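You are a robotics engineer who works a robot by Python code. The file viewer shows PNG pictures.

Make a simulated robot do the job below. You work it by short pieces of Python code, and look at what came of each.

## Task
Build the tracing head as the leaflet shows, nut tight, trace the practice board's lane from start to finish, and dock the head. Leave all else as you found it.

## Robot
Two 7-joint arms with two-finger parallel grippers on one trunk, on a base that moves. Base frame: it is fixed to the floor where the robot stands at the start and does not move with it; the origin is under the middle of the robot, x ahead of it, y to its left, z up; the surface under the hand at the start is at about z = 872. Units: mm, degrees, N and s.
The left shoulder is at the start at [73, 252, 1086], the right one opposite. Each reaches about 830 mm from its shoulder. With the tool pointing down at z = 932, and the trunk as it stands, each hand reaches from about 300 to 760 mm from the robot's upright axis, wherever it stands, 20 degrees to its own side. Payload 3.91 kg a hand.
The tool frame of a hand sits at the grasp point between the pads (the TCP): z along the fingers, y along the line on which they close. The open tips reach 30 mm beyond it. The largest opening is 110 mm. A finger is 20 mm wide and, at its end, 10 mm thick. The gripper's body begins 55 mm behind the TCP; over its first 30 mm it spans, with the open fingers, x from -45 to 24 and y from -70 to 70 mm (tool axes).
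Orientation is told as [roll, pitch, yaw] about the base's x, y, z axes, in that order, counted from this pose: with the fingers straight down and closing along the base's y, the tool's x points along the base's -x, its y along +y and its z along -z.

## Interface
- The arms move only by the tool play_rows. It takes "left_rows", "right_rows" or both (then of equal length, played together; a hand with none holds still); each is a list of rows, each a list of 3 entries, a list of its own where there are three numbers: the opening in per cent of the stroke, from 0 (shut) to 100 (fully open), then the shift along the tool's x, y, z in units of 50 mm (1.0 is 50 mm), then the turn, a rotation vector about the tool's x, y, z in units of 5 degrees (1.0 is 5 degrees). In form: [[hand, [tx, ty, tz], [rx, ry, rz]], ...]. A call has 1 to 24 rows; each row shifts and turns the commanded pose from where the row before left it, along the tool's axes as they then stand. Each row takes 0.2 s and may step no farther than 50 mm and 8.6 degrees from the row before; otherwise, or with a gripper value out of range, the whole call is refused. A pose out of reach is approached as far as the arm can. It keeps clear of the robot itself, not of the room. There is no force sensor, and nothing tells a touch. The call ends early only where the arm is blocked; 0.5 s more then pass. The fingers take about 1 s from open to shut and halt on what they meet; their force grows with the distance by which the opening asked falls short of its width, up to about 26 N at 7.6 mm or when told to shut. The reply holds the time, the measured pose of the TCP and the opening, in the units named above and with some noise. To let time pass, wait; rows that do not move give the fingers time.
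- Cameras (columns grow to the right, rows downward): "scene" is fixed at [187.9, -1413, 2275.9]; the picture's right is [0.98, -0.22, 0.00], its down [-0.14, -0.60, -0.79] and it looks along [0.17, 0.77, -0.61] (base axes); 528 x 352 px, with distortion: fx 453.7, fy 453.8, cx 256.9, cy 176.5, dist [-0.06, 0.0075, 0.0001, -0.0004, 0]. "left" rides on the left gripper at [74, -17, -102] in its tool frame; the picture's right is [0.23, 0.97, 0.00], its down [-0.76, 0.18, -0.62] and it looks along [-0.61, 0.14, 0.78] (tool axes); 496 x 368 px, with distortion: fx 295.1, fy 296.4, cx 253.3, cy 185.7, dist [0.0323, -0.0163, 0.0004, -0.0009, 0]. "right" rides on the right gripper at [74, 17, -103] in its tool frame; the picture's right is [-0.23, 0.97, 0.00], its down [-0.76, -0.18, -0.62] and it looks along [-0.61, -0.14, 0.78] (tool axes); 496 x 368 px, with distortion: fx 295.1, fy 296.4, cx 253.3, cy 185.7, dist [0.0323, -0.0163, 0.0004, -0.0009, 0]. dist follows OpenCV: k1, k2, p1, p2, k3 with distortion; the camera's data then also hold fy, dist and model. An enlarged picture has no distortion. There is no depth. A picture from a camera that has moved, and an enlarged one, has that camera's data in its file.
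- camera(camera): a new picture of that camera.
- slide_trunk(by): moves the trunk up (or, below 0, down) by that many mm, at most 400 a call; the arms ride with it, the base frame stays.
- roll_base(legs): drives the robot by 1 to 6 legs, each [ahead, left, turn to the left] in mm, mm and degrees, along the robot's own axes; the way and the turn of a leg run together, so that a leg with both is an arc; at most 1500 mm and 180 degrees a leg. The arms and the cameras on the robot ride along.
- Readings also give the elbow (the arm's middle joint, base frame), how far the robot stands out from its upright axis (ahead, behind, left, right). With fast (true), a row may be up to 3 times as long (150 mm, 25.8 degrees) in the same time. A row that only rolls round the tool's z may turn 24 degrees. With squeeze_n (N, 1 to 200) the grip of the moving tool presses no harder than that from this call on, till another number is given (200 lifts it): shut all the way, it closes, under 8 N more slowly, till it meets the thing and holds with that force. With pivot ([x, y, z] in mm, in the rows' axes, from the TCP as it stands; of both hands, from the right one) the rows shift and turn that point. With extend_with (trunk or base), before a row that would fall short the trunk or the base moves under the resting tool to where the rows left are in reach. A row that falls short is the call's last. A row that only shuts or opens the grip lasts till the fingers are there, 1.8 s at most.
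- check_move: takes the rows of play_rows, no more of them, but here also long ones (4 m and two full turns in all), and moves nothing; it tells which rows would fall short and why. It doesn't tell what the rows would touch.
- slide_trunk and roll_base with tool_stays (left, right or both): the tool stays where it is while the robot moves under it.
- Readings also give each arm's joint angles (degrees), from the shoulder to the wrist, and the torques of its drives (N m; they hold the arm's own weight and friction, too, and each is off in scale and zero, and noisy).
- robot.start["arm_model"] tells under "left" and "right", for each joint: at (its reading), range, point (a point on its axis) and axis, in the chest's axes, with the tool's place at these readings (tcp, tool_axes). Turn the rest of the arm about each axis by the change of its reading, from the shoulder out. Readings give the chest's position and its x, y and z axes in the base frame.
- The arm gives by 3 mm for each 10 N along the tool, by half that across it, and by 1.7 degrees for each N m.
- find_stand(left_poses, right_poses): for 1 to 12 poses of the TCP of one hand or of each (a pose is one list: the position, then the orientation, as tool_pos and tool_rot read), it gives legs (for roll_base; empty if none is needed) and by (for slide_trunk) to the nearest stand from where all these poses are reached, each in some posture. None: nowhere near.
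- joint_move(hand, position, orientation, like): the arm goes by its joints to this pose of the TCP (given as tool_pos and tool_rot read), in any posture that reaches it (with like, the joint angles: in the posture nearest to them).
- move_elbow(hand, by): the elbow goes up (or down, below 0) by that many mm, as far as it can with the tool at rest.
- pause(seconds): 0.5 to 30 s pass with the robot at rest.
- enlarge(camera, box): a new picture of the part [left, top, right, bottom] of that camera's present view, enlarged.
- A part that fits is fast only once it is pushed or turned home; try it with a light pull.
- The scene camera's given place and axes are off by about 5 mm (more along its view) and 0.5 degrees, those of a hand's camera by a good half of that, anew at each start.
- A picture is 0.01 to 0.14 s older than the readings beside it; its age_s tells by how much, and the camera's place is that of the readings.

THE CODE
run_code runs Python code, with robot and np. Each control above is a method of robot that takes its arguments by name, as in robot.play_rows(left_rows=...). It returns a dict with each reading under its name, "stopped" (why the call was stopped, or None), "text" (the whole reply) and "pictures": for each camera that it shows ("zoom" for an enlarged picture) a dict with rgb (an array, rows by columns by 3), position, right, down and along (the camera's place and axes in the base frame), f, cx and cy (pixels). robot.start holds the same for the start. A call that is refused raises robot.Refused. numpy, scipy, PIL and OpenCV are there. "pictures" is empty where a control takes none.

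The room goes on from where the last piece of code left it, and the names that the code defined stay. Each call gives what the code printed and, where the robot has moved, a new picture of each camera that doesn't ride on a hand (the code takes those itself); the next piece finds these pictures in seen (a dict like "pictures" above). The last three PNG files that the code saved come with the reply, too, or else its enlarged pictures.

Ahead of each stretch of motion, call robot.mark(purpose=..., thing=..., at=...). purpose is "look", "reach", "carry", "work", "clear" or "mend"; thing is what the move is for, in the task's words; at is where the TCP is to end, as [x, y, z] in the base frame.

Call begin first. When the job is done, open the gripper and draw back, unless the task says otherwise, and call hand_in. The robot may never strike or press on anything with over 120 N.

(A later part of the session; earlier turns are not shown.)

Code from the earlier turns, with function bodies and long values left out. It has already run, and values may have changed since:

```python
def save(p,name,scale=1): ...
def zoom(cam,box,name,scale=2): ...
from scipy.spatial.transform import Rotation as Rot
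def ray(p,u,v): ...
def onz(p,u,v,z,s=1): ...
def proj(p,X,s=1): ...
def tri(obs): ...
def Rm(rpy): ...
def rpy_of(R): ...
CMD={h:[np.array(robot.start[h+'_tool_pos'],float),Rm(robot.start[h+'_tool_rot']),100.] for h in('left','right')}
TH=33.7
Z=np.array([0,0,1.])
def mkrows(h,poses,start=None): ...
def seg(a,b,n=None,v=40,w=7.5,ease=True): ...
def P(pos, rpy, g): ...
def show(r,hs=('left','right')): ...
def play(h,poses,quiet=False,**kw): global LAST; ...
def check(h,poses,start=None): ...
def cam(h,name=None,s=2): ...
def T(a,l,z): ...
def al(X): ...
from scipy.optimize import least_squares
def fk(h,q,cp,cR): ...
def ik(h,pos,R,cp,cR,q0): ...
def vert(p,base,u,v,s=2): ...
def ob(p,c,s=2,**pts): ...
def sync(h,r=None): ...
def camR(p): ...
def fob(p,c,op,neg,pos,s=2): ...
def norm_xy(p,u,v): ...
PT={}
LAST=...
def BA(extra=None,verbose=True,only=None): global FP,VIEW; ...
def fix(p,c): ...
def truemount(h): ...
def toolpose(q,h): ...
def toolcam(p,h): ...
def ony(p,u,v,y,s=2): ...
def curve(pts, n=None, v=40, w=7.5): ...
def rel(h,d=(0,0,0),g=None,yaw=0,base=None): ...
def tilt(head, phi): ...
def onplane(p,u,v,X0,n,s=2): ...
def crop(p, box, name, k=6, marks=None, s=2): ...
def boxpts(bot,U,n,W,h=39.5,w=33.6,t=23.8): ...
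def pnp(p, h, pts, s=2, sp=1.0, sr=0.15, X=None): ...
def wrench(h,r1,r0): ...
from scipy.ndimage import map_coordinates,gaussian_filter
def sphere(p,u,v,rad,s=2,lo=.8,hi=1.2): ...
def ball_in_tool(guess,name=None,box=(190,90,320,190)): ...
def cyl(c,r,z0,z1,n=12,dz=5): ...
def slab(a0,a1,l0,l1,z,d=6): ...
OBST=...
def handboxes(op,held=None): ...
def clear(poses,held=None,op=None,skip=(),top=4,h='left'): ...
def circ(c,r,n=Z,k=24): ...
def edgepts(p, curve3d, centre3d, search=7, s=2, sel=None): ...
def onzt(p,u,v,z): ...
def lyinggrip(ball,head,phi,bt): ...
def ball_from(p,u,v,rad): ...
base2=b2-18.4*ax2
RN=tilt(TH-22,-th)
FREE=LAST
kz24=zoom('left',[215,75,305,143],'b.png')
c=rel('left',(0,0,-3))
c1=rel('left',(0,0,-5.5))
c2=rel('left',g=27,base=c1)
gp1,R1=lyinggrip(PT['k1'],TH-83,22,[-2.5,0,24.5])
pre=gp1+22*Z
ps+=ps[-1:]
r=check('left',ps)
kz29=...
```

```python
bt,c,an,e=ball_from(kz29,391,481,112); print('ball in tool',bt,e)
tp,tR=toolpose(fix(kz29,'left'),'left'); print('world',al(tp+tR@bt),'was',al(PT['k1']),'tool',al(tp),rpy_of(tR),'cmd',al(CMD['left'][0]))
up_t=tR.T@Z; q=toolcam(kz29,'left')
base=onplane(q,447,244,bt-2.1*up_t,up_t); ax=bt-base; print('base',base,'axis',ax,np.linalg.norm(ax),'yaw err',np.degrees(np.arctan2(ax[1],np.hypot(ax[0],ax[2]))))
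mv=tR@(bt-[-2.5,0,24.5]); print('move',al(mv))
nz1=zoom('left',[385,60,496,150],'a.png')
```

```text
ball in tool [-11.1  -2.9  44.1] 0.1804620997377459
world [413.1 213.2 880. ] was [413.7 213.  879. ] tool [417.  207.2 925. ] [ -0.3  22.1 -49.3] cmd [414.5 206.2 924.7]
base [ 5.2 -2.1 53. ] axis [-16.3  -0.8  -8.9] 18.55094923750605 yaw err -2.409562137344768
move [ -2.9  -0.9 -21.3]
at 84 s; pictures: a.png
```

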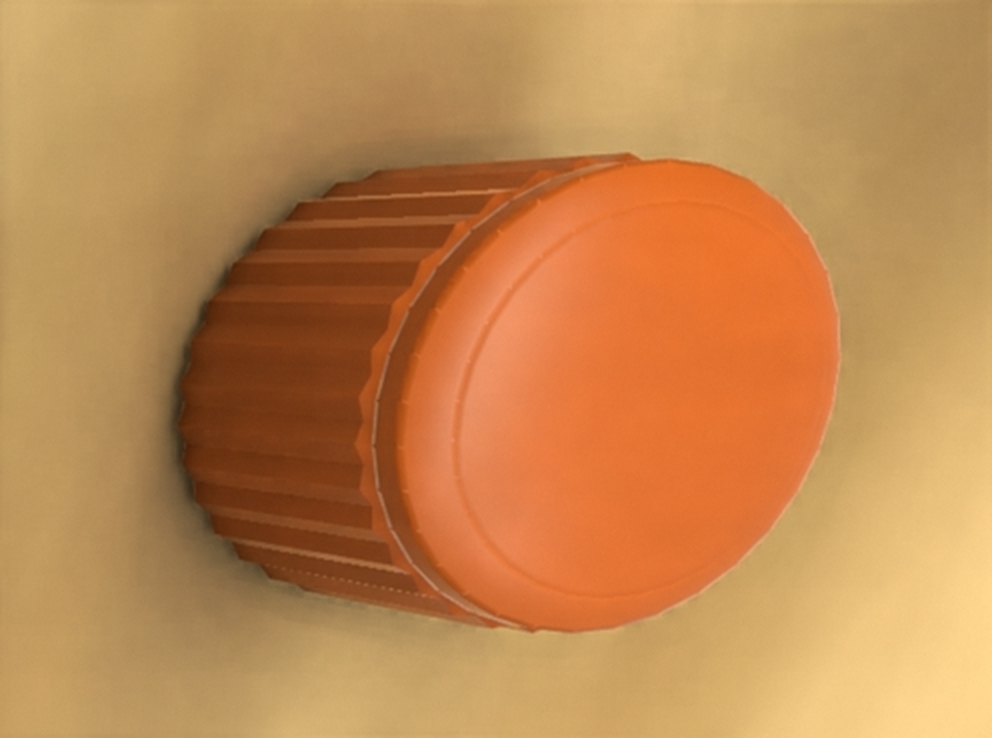

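```python
Rn=Rot.from_euler('z',-2.4,degrees=True).as_matrix()@CMD['left'][1]; bw=CMD['left'][0]+CMD['left'][1]@bt
ps=seg(CMD['left'],P(bw-Rn@np.array([-2.5,0,24.3]),Rn,24),n=4); FREE=LAST
play('left',ps+ps[-1:]); print('F',wrench('left',LAST,FREE))
bt,kz30=ball_in_tool([-2.5,0,24.3],'a.png')
```

```text
t 84.9 stopped None
left [229.8, 399.2, 901.8] [-0.3, 22.1, -52.0] open 24.2 | cmd [228.4 399.1 903.2] [ -0.   22.  -51.7] 
   q [116.7, 26.1, -126.6, 108.1, 86.2, -78.7, -5.4] tau [15.79, -0.62, 6.11, -0.04, -0.08, -0.32, -0.03] elbow [74.5, 504.8, 1245.9]
F [-0.5  0.1 -0.6]
ball in tool [-1.9  0.3 25.1] fit 0.22 | on y=0: [-0.6  0.  22.8]
at 85 s; pictures: scene, a.png
```

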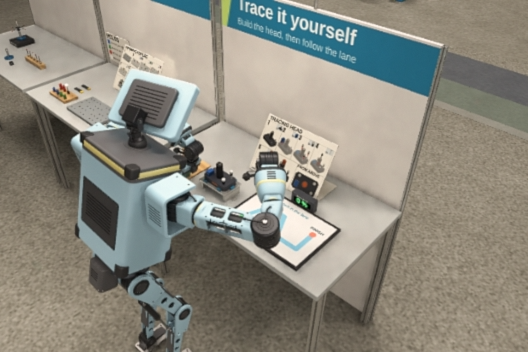

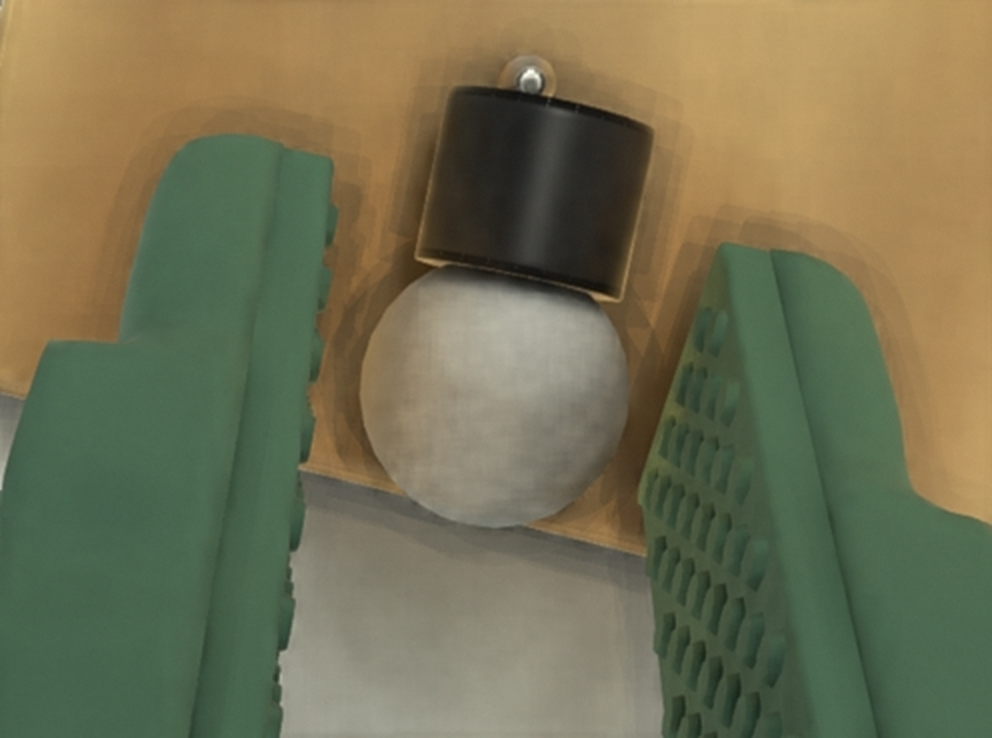

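```python
c=rel('left',CMD['left'][1]@np.array([0.8,0.2,1.0]),g=21); play('left',[c,rel('left',g=0,base=c)],squeeze_n=10)
if 15<LAST['left_opening']<19:
    robot.mark(purpose='carry',thing='marker',at=list(PT['pinL']+20*Z))
    play('left',seg(CMD['left'],rel('left',(0,0,18)),n=3))
bt,kz31=ball_in_tool([-2.7,0,24.1],'b.png')
```

```text
t 85.8 stopped None
left [229.6, 400.0, 901.6] [-0.3, 22.1, -52.0] open 16.7 | cmd [227.9 400.1 902.5] [ -0.   22.  -51.7] 
   q [116.5, 26.3, -126.7, 108.1, 86.0, -78.5, -5.6] tau [15.92, 0.17, 6.12, 0.42, -0.08, -0.34, 0.0] elbow [71.6, 505.8, 1248.5]
t 86.7 stopped None
left [229.4, 400.9, 920.4] [-0.4, 22.0, -51.9] open 16.7 | cmd [227.9 400.1 920.5] [ -0.   22.  -51.7] 
   q [118.5, 27.2, -125.6, 109.5, 87.6, -80.1, -6.1] tau [15.36, -0.91, 6.36, -0.6, 0.01, -0.47, -0.06] elbow [65.9, 506.8, 1256.4]
ball in tool [-2.1 -0.1 23. ] fit 1.14 | on y=0: [-2.5  0.  23.7]
at 87 s; pictures: scene, b.png
```

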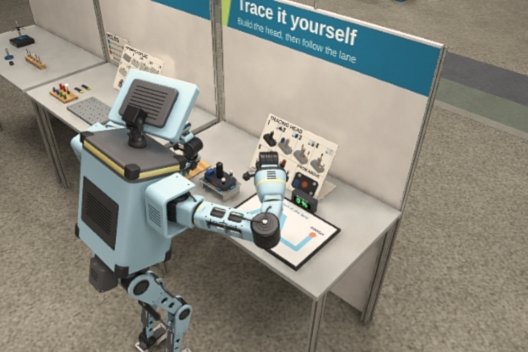

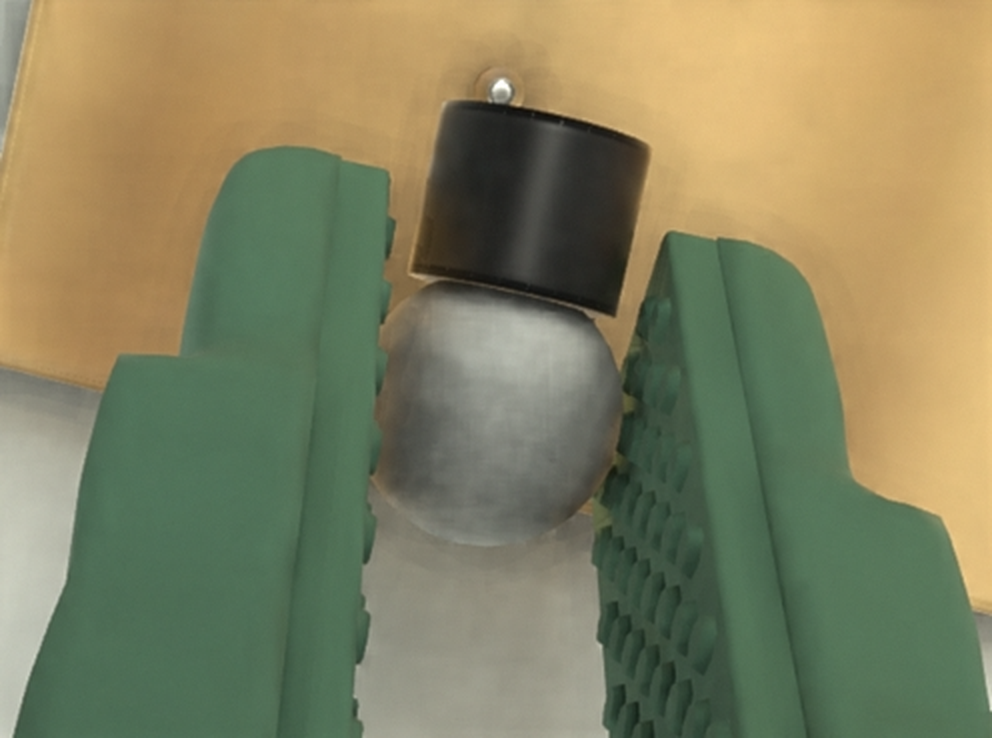

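```python
b1=np.array([-2.6,-0.1,23.8]); ax1=np.array([-16.3,0,-8.9]); ax1/=np.linalg.norm(ax1); base1=b1-18.4*ax1
print(base1,onplane(toolcam(kz31,'left'),548,125,base1,up_t))
th=np.degrees(np.arctan2(16.3,8.9)); RL=tilt(TH-85,-th); print(RL@ax1)
hov=PT['pinL']+T(-0.3,-0.3,9)-RL@base1; print(al(hov))
ps=curve([CMD['left'],P(CMD['left'][0]+T(0,0,90),tilt(TH-85,5),0),P(T(470,170,1050),tilt(TH-85,-40),0),P(hov+T(0,15,35),RL,0),P(hov,RL,0)],v=40,w=7.5); ps+=ps[-1:]*2
clear(ps,held=([-12,-9,15],[17,9,39]),op=17,skip=('postL','rack')); r=check('left',ps)
print('wrist',al(hov-190*RL[:,2]))
cp=np.array(LAST['chest position']); cR=np.array(LAST['chest axes']).T
qq,e,mg=ik('left',hov,RL,cp,cR,np.array(LAST['left_joint angles'])); pts=fk('left',qq,cp,cR)[2]; print(qq.round(),al(pts[3]),al(pts[5]))
for el in(pts[3],T(250,470,1050)):
    w=pts[5]; d=(el-w)/np.linalg.norm(el-w); X=T(533.5,340.5,1044)-w; print('pen to forearm axis',X@d,np.linalg.norm(X-(X@d)*d))
```

```text
[13.5 -0.1 32.6] [13.8  0.2 32.7]
[ 0. -0.  1.]
[ 508.7  100.3 1009.1]
[(('barrel', 'held'), (21.0, 14)), (('battery', 'f-'), (24.0, 16)), (('battery', 'held'), (24.5, 16)), (('barrel', 'f-'), (24.6, 16))] of 17
every row is in reach
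wrist [ 494.1  266.5 1100.1]
[ 60.  35. -40.  96.  98. -65. -51.] [ 242.9  428.2 1022.6] [ 494.   266.5 1100.2]
pen to forearm axis 20.77565961628934 98.85407968643982
pen to forearm axis 25.64136813076733 97.7050528044859
at 87 s; pictures: scene
```

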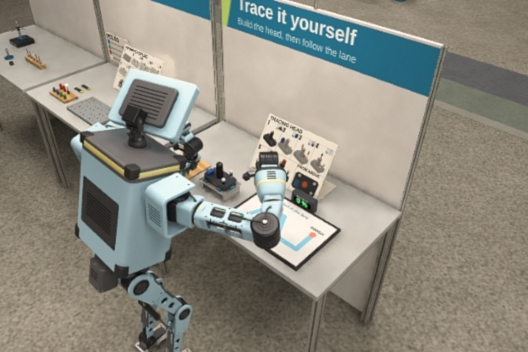

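```python
RL=tilt(TH-73,-th); hov=PT['pinL']+T(-0.3,-0.3,8)-RL@base1
ps=curve([CMD['left'],P(CMD['left'][0]+T(0,0,90),tilt(TH-83,5),0),P(T(465,170,1050),tilt(TH-77,-40),0),P(hov+T(-3,12,35),RL,0),P(hov,RL,0)],v=40,w=7.5); ps+=ps[-1:]*2
clear(ps,held=([-12,-9,15],[17,9,39]),op=17,skip=('postL','rack')); r=check('left',ps)
if 'every row' in r['text']:
    robot.mark(purpose='carry',thing='marker',at=list(hov))
    play('left',ps)
    L14=cam('left','a.png')
    kz32=zoom('left',[215,60,305,128],'b.png')
    s33=zoom('scene',[180,140,268,199],'c.png')
```

```text
[(('barrel', 'f-'), (21.5, 16)), (('barrel', 'held'), (23.0, 14)), (('battery', 'f-'), (23.5, 14)), (('battery', 'held'), (24.9, 16))] of 17
every row is in reach
t 90.5 stopped None
left [365.6, 363.9, 1007.4] [0.0, -61.4, -39.2] open 16.7 | cmd [ 364.2  362.5 1008.1] [ -0.  -61.4 -39.3] 
   q [94.5, 50.1, -93.7, 104.9, 117.9, -24.1, -45.3] tau [14.64, 1.04, 8.93, 1.83, 0.33, 0.46, -0.07] elbow [-53.6, 553.1, 1159.4]
at 91 s; pictures: scene, a.png, b.png, c.png
```

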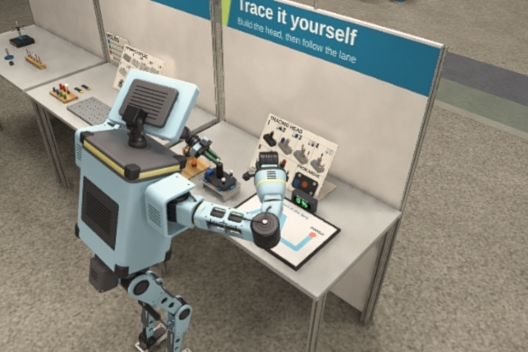

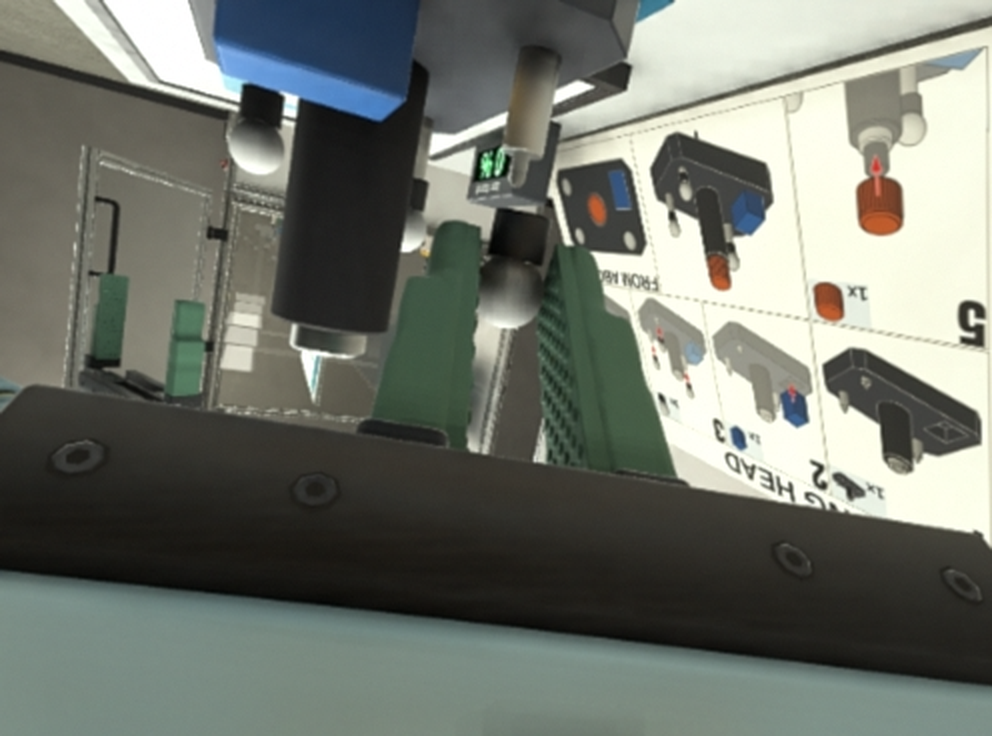

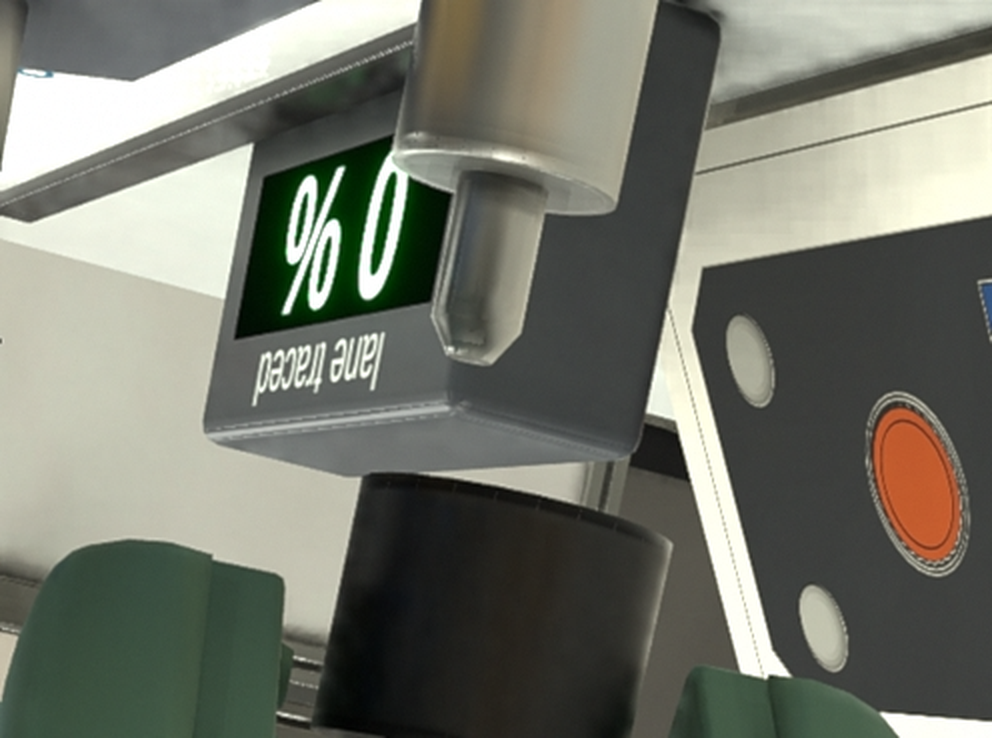

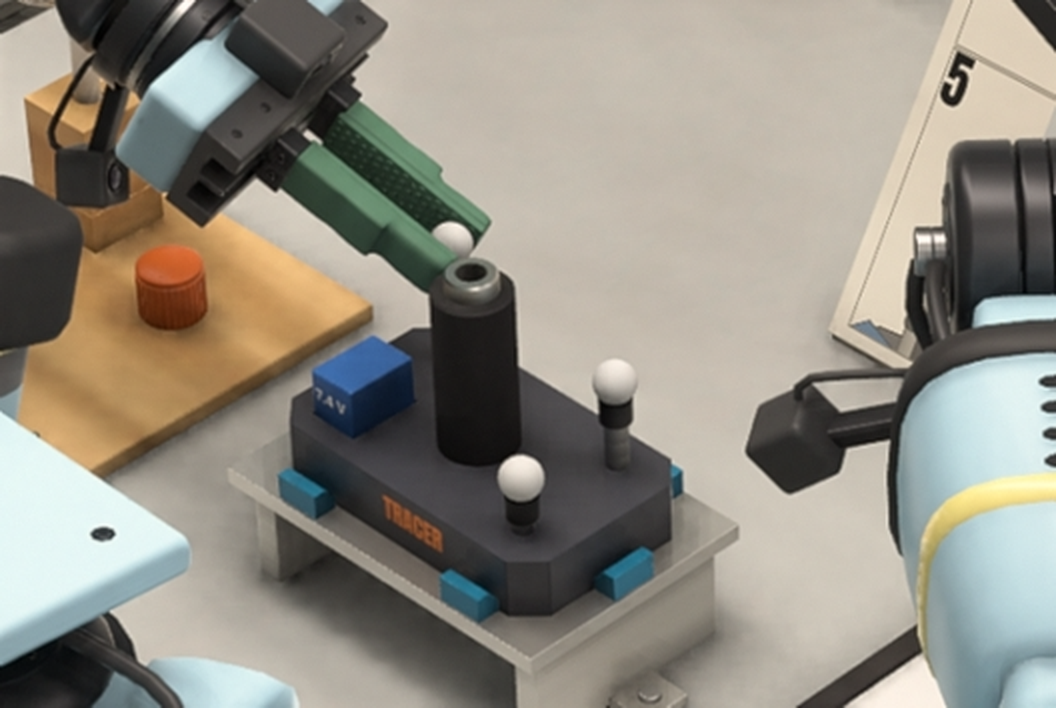

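```python
def edgeline(p,a,b,s=2,search=4,n=25):
    g=np.stack([gaussian_filter(p['rgb'][...,i].astype(float),0.7) for i in range(3)])
    a=(np.array(a,float)+.5)/s-.5; b=(np.array(b,float)+.5)/s-.5; d=(b-a)/np.linalg.norm(b-a); nn=np.array([-d[1],d[0]]); pts=[]
    for k in np.linspace(0,1,n):
        q=a+(b-a)*k; t=np.arange(-search,search,.05); x=q[0]+t*nn[0]; y=q[1]+t*nn[1]
        gr=np.linalg.norm([np.gradient(map_coordinates(c,[y,x],order=3)) for c in g],axis=0); pts.append(t[np.argmax(gr)])
    k=np.linspace(0,1,n); s_=least_squares(lambda z:z[0]+z[1]*k-pts,[np.median(pts),0],loss='cauchy',f_scale=.2).x
    return a+nn*s_[0],b+nn*(s_[0]+s_[1])
def cylaxis(p,q,e1,e2,r,upv,**kw):
    # axis point of a cylinder of radius r along upv, from its two outline edges
    D=[]
    for e in(e1,e2):
        a,b=edgeline(p,*e,**kw); d=ray(q,*((a+b)/2))[1]; d=d-(d@upv)*upv; D.append(d/np.linalg.norm(d))
    an=np.arccos(D[0]@D[1])/2; m=D[0]+D[1]; m/=np.linalg.norm(m); return q['position']+m*r/np.sin(an)
q=toolcam(kz24,'left'); u2=RN.T@Z
pa=cylaxis(kz24,q,((469,25),(448,135)),((700,75),(675,185)),5.0,u2); ca=cylaxis(kz24,q,((352,345),(313,550)),((662,410),(622,610)),7.0,u2)
print('aligned case: post-collar',al(RN@(pa-ca)),'collar-base2',al(RN@(ca-base2)))
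q=toolcam(kz32,'left'); u1=RL.T@Z
pb=cylaxis(kz32,q,((418,15),(398,125)),((655,15),(620,180)),5.0,u1); cb=cylaxis(kz32,q,((356,500),(318,700)),((666,565),(634,725)),7.0,u1)
print('now: post-collar',al(RL@(pb-cb)),'collar-base1',al(RL@(cb-base1)))
qs=fix(s33,'scene'); qh=fix(kz32,'left'); tp,tR=toolpose(qh,'left'); ballw=tp+tR@b1; print('tool',al(tp),rpy_of(tR),'ball',al(ballw))
pinw=onplane(qh,468,358,PT['pinL'],tR[:,2]*[1,1,0]); print('pin',al(pinw),'base',al(tp+tR@base1))
crop(qs,(410,200,540,320),'a.png',6,[(circ(ballw,8.9,ballw-qs['position']),(255,0,0)),(circ(PT['hole'],6),(0,255,0))])
```

```text
aligned case: post-collar [-0.7  0.4  0. ] collar-base2 [ 1.7 -0.4 -7.1]
now: post-collar [-3.1 -1.3 -0. ] collar-base1 [ 0.8 -1.  14.1]
tool [ 507.6   99.3 1005.7] [ -0.  -61.3 -39.2] ball [514.   78.2 996.5]
pin [510.5  78.5 972.4] base [514.   78.2 978.1]
at 91 s; pictures: a.png
```

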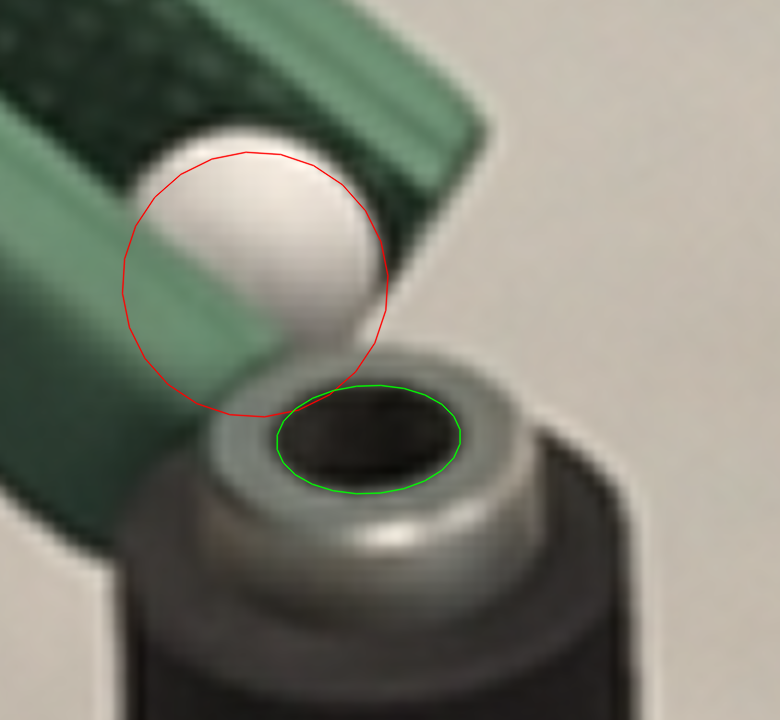

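```python
ps=seg(CMD['left'],rel('left',T(-3.0,-1.0,-3.5)),n=2); play('left',ps+ps[-1:]*2,squeeze_n=26); FREE=LAST
kz33=zoom('left',[215,65,305,133],'b.png')
s34=zoom('scene',[180,140,268,199],'c.png')
qs=fix(s34,'scene'); tgtball=PT['pinL']+(18.4+2.2)*Z
crop(qs,(410,200,540,320),'c.png',6,[(circ(tgtball,8.9,tgtball-qs['position']),(255,0,0)),(circ(PT['hole'],6),(0,255,0))])
```

```text
t 91.4 stopped None
left [364.2, 361.5, 1004.2] [0.0, -61.4, -39.3] open 16.5 | cmd [ 362.3  360.  1004.6] [ -0.  -61.4 -39.3] 
   q [94.1, 50.2, -93.9, 105.3, 117.4, -23.6, -45.2] tau [14.83, 1.04, 8.65, 1.39, 0.29, 0.53, 0.0] elbow [-56.0, 555.6, 1160.0]
at 91 s; pictures: scene, b.png, c.png
```

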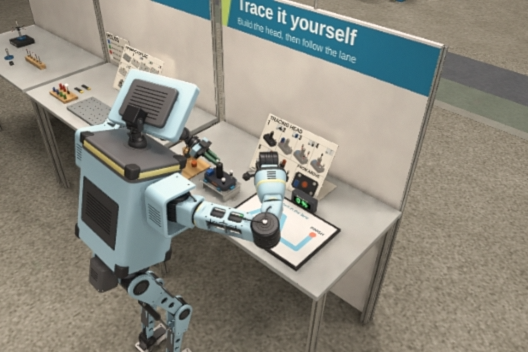

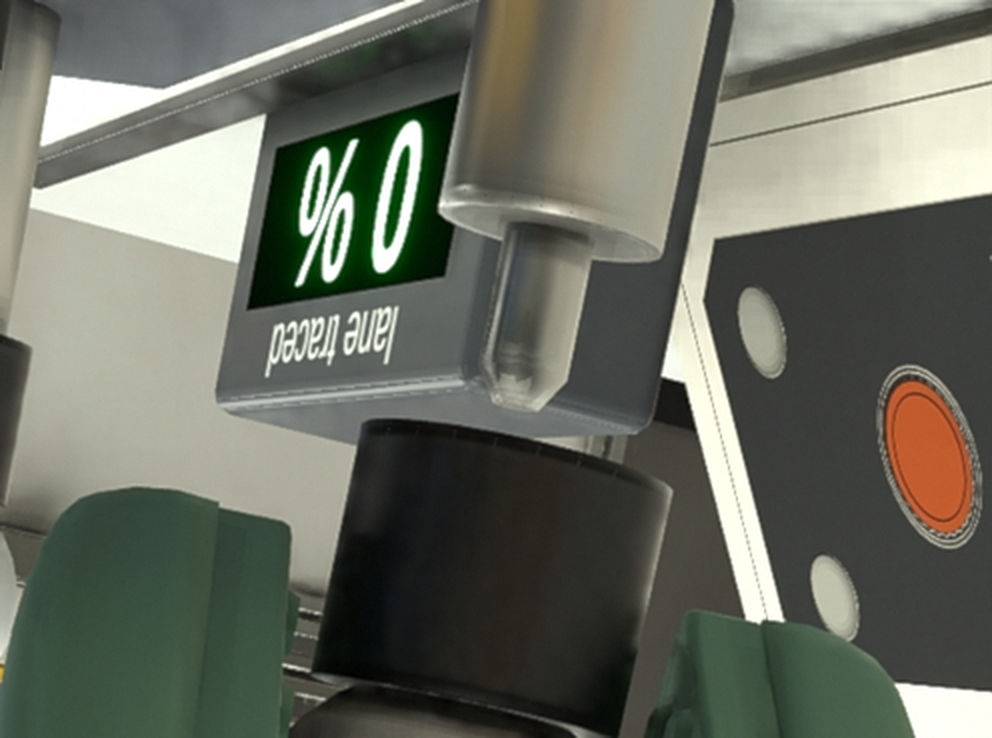

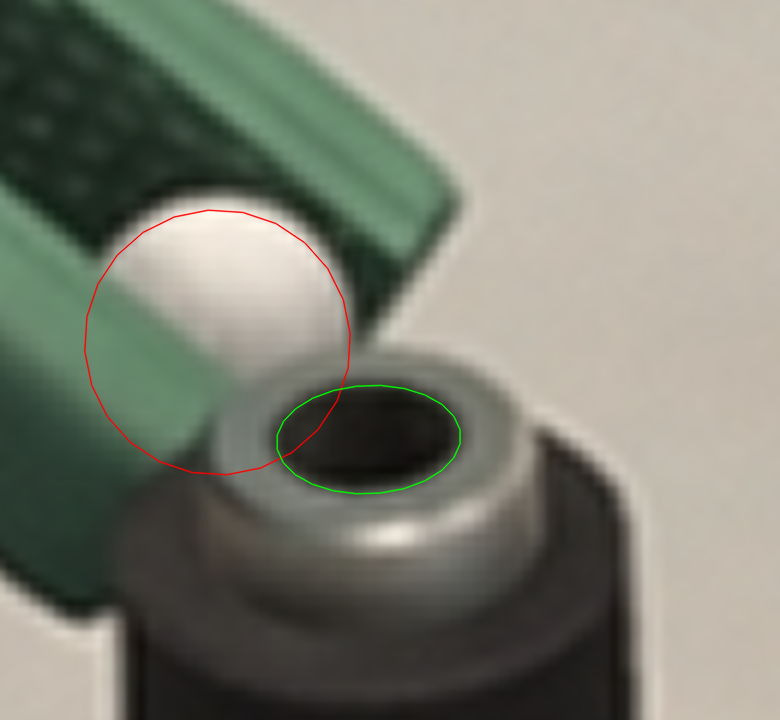

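```python
robot.mark(purpose='work',thing='marker',at=list(CMD['left'][0]-10*Z))
c=rel('left',T(-0.55,-0.2,-0.5)); play('left',[c,c]+seg(c,rel('left',(0,0,-7.5),base=c),n=4,ease=False)); print('F',wrench('left',LAST,FREE))
kz34=zoom('left',[215,75,305,143],'b.png')
```

```text
t 92.9 stopped None
left [363.8, 360.1, 994.7] [0.0, -61.4, -39.0] open 16.5 | cmd [361.9 359.5 996.6] [ -0.  -61.4 -39.3] 
   q [93.9, 50.0, -95.1, 105.1, 118.2, -22.3, -46.5] tau [15.24, 0.41, 7.97, 1.97, 0.21, 0.27, 0.03] elbow [-51.4, 552.7, 1161.2]
F [-1.1 -0.5 -0.6]
at 93 s; pictures: scene, b.png
```

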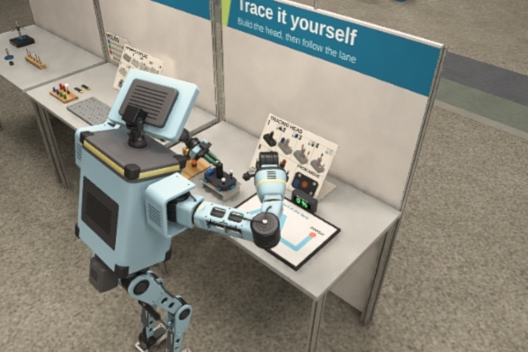

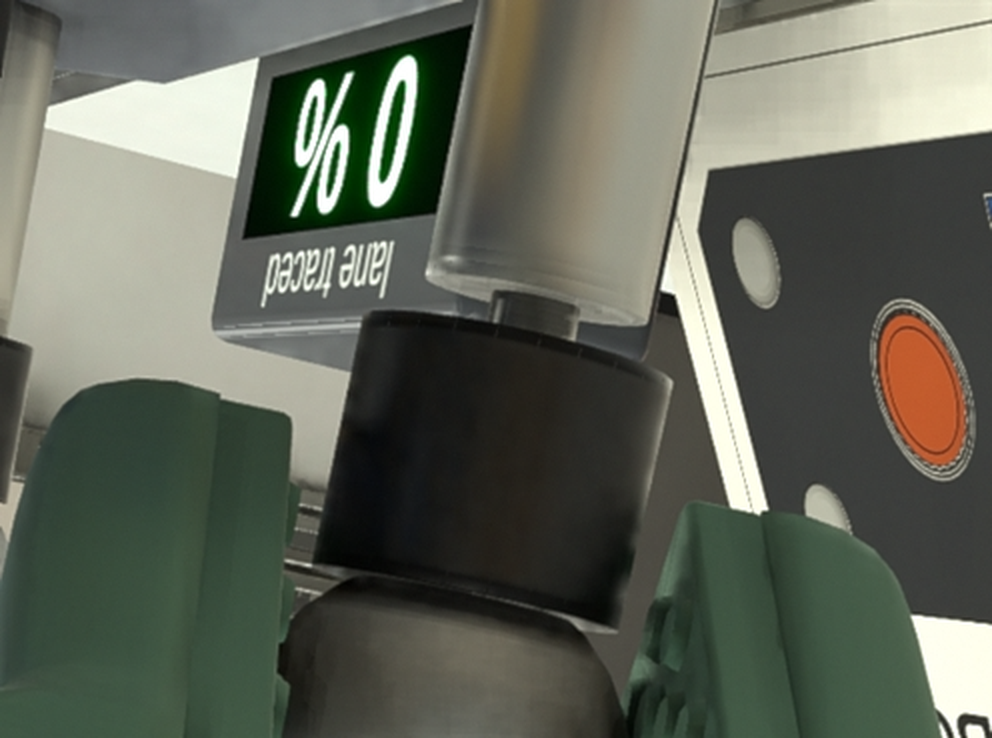

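```python
z0=CMD['left'][0].copy()
play('left',seg(CMD['left'],rel('left',T(0.3,0.1,-10.5)),n=5,ease=False)); print('F',wrench('left',LAST,FREE))
kz35=zoom('left',[215,75,305,143],'a.png')
play('left',seg(CMD['left'],rel('left',T(0,0,13)),n=5)); print('F',wrench('left',LAST,FREE))
kz36=zoom('left',[215,75,305,143],'b.png')
s35=zoom('scene',[180,140,268,199],'c.png')
```

```text
t 94.1 stopped None
left [361.6, 360.3, 993.4] [0.5, -62.2, -39.7] open 16.4 | cmd [362.1 359.8 986.1] [ -0.  -61.4 -39.3] 
   q [91.8, 49.9, -93.3, 104.4, 119.3, -22.6, -48.9] tau [8.65, 1.35, 2.14, -0.72, -0.65, -0.89, 0.0] elbow [-54.8, 553.0, 1151.0]
F [  2.   -0.9 -15.3]
t 95.5 stopped None
left [363.5, 359.4, 998.5] [0.0, -61.2, -39.2] open 16.2 | cmd [362.1 359.8 999.1] [ -0.  -61.4 -39.3] 
   q [93.8, 50.0, -94.4, 105.1, 117.8, -22.9, -45.9] tau [15.49, 0.28, 8.79, 1.65, 0.15, 0.49, 0.03] elbow [-54.3, 549.4, 1156.8]
F [ 0.1 -0.9  0. ]
at 96 s; pictures: scene, a.png, b.png, c.png
```

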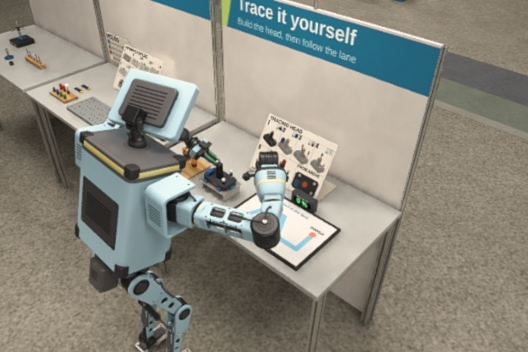

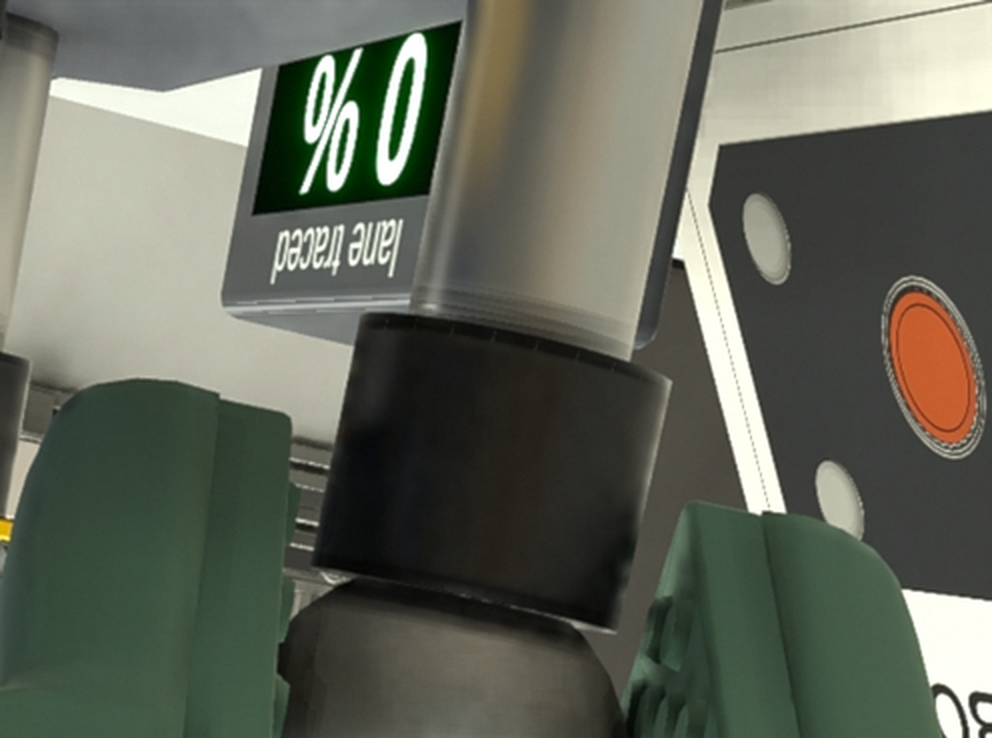

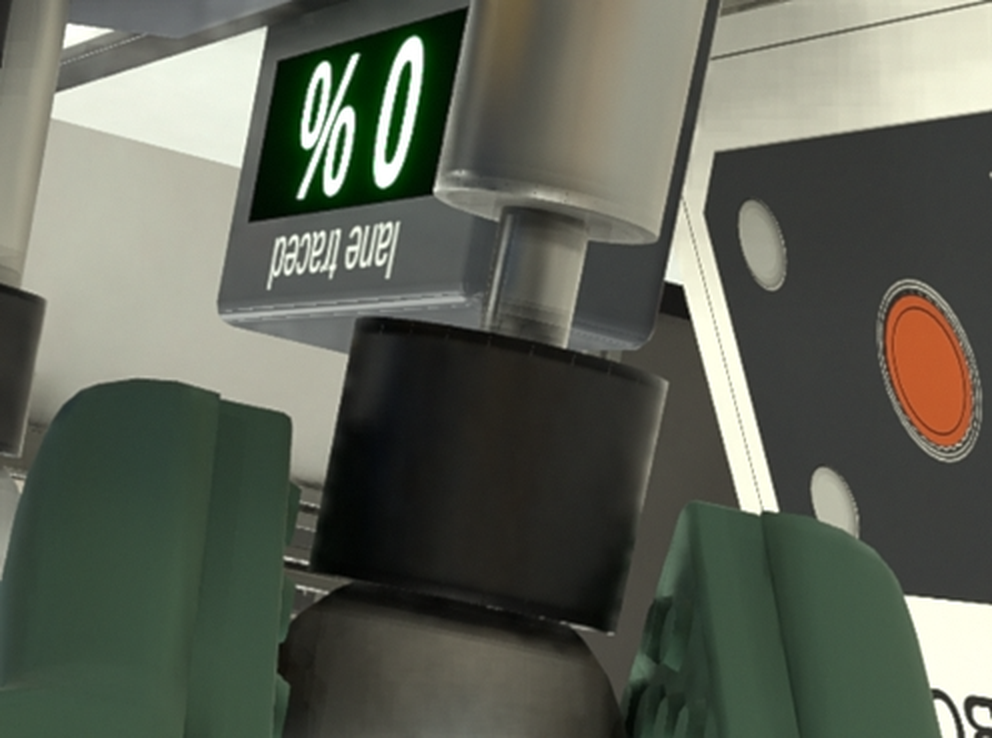

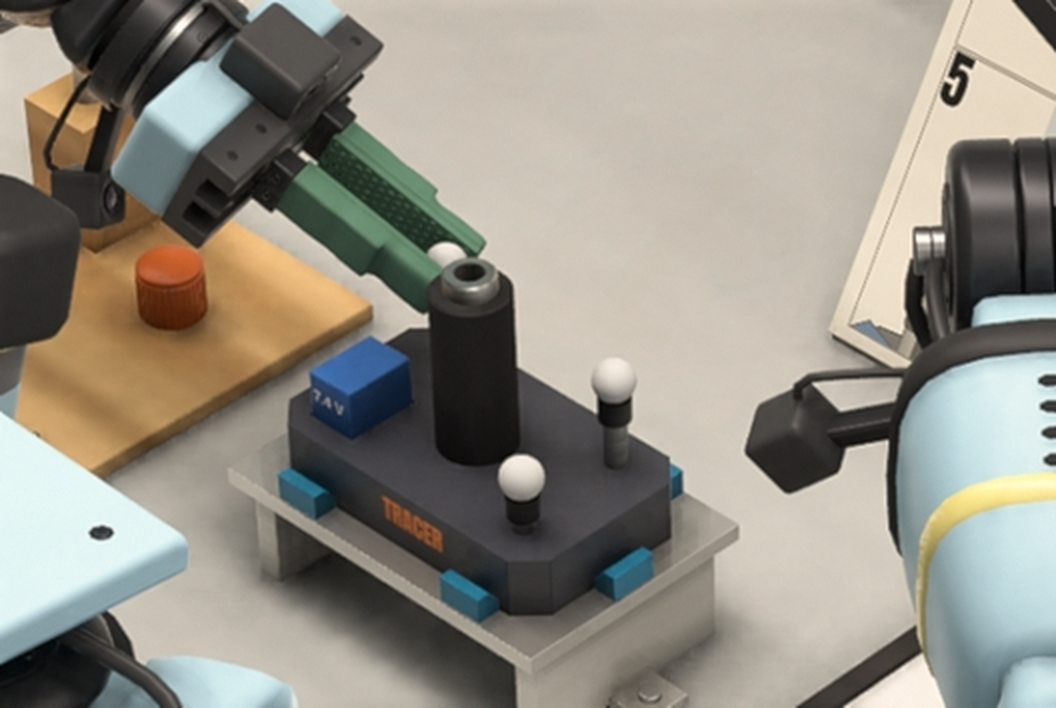

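```python
ps=seg(CMD['left'],rel('left',T(0,0,5)),n=2); play('left',ps+ps[-1:]); FREE=LAST
kz37=zoom('left',[215,65,305,133],'b.png')
s36=zoom('scene',[180,140,268,199],'c.png')
qs=fix(s36,'scene')
crop(qs,(410,200,540,320),'c.png',6,[(circ(tgtball,8.9,tgtball-qs['position']),(255,0,0)),(circ(PT['hole'],6),(0,255,0))])
```

```text
t 96.4 stopped None
left [363.8, 360.0, 1004.1] [0.0, -61.2, -39.3] open 16.2 | cmd [ 362.1  359.8 1004.1] [ -0.  -61.4 -39.3] 
   q [94.4, 50.3, -94.5, 105.6, 117.5, -23.2, -45.0] tau [15.09, 0.24, 8.47, 1.33, 0.17, 0.5, 0.03] elbow [-53.3, 554.5, 1160.4]
at 96 s; pictures: scene, b.png, c.png
```

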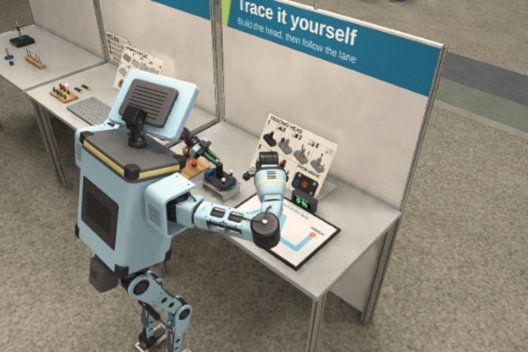

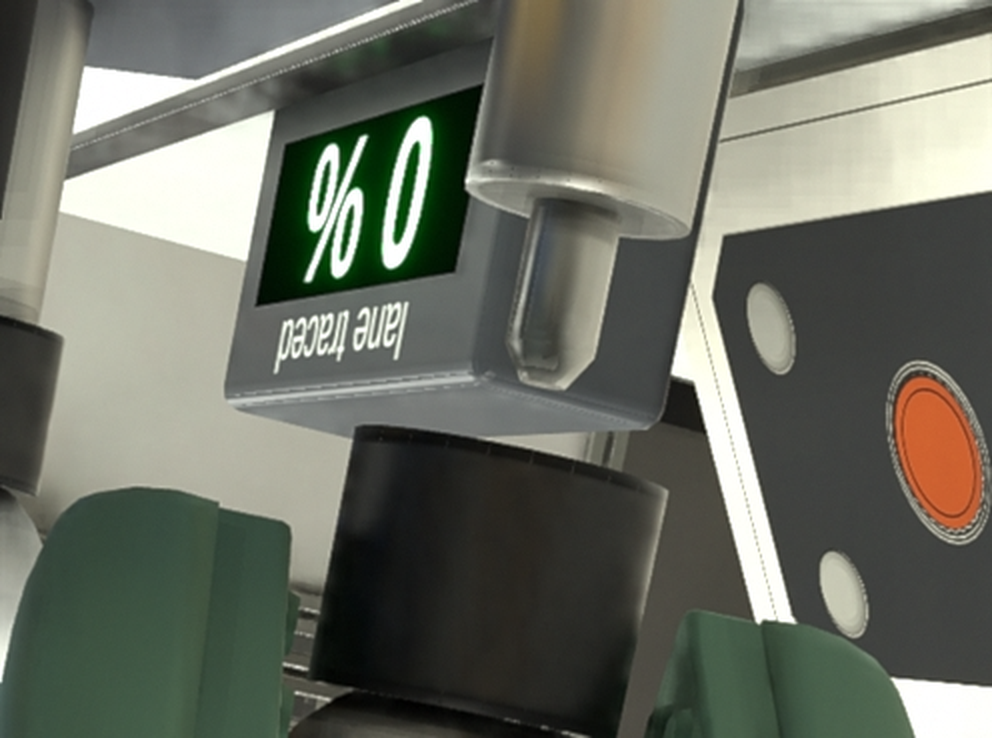

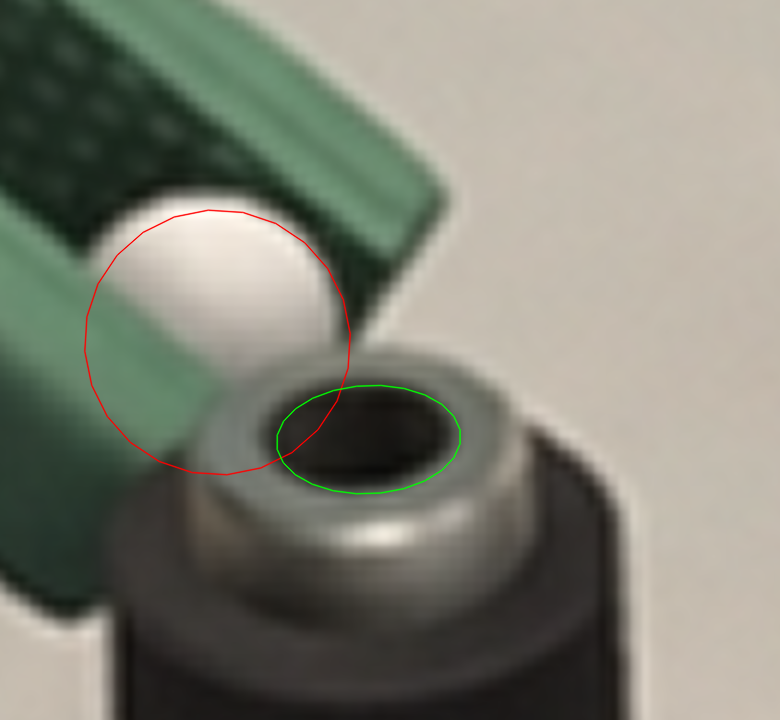

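```python
c=rel('left',T(0.65,0.2,-1.5)); play('left',[c,c]+seg(c,rel('left',(0,0,-9),base=c),n=4,ease=False)); print('F',wrench('left',LAST,FREE))
kz38=zoom('left',[215,75,305,143],'a.png')
if wrench('left',LAST,FREE)[2]>-6:
    play('left',seg(CMD['left'],rel('left',T(0,0,-11.5)),n=5,ease=False)); print('F',wrench('left',LAST,FREE))
    kz39=zoom('left',[215,75,305,143],'b.png')
```

```text
t 98.0 stopped None
left [363.4, 360.4, 994.1] [0.0, -61.4, -39.2] open 16.2 | cmd [362.6 360.3 993.6] [ -0.  -61.4 -39.3] 
   q [92.6, 49.9, -93.7, 104.7, 117.8, -23.0, -46.7] tau [13.73, 1.37, 8.01, 1.51, 0.2, 0.31, -0.01] elbow [-52.8, 553.8, 1156.2]
F [-1.4  1.7 -0.3]
t 99.4 stopped None
left [363.1, 361.0, 992.2] [1.1, -62.7, -40.2] open 16.3 | cmd [362.6 360.3 982.1] [ -0.  -61.4 -39.3] 
   q [90.7, 49.8, -92.9, 103.8, 120.5, -22.3, -50.9] tau [4.75, 2.41, -0.87, -1.7, -0.96, -1.58, -0.05] elbow [-56.7, 551.8, 1148.7]
F [  0.9   1.6 -20.9]
at 99 s; pictures: scene, a.png, b.png
```

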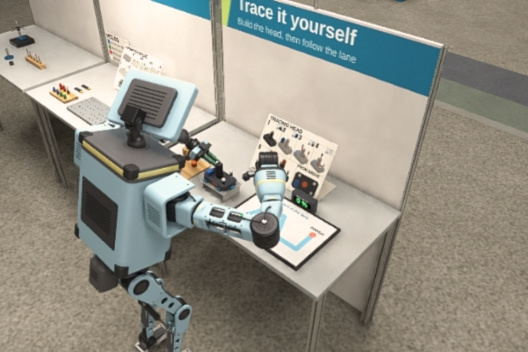

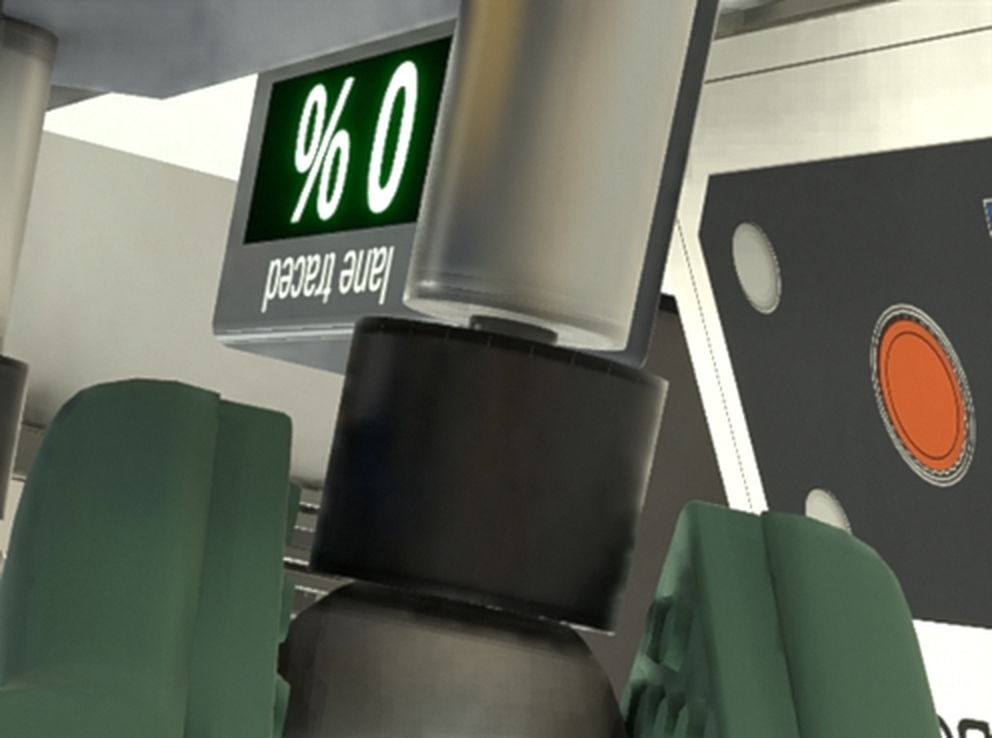

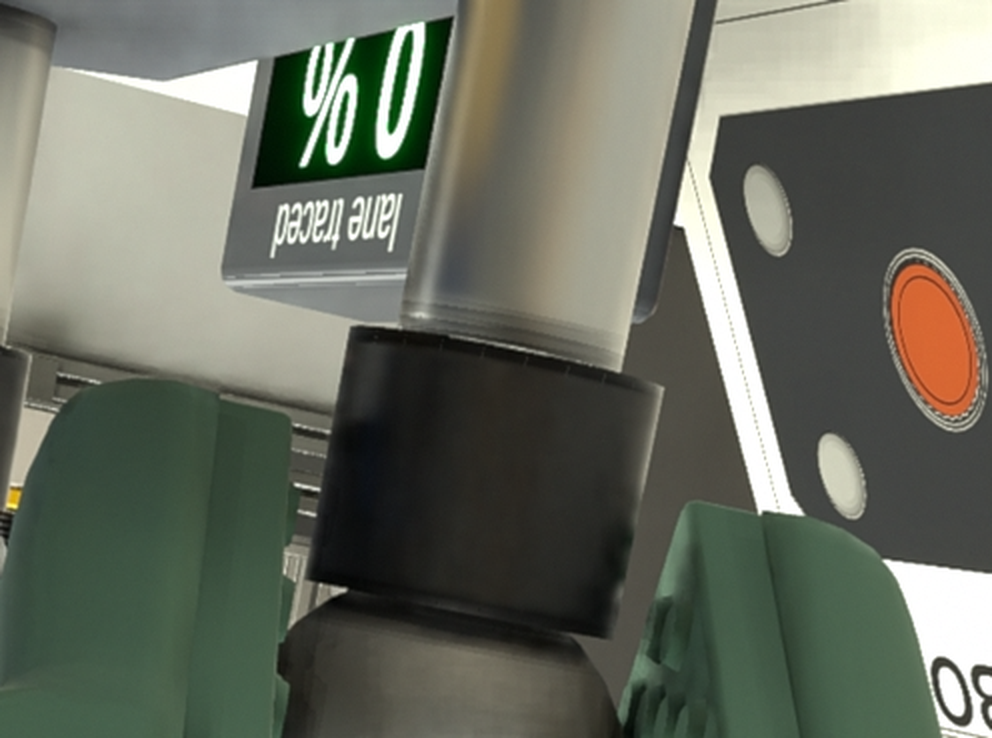

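```python
play('left',seg(CMD['left'],rel('left',T(0,0,15)),n=5)); print('F',wrench('left',LAST,FREE))
kz40=zoom('left',[215,75,305,143],'b.png')
s37=zoom('scene',[180,140,268,199],'c.png')
```

```text
t 100.9 stopped None
left [363.7, 360.9, 997.0] [0.1, -61.3, -39.4] open 16.3 | cmd [362.6 360.3 997.1] [ -0.  -61.4 -39.3] 
   q [93.2, 49.9, -94.5, 104.6, 118.6, -22.9, -47.1] tau [14.46, 1.48, 8.69, 1.7, 0.26, 0.45, -0.02] elbow [-51.2, 552.5, 1158.2]
F [-1.7  2.1  1.3]
at 101 s; pictures: scene, b.png, c.png
```

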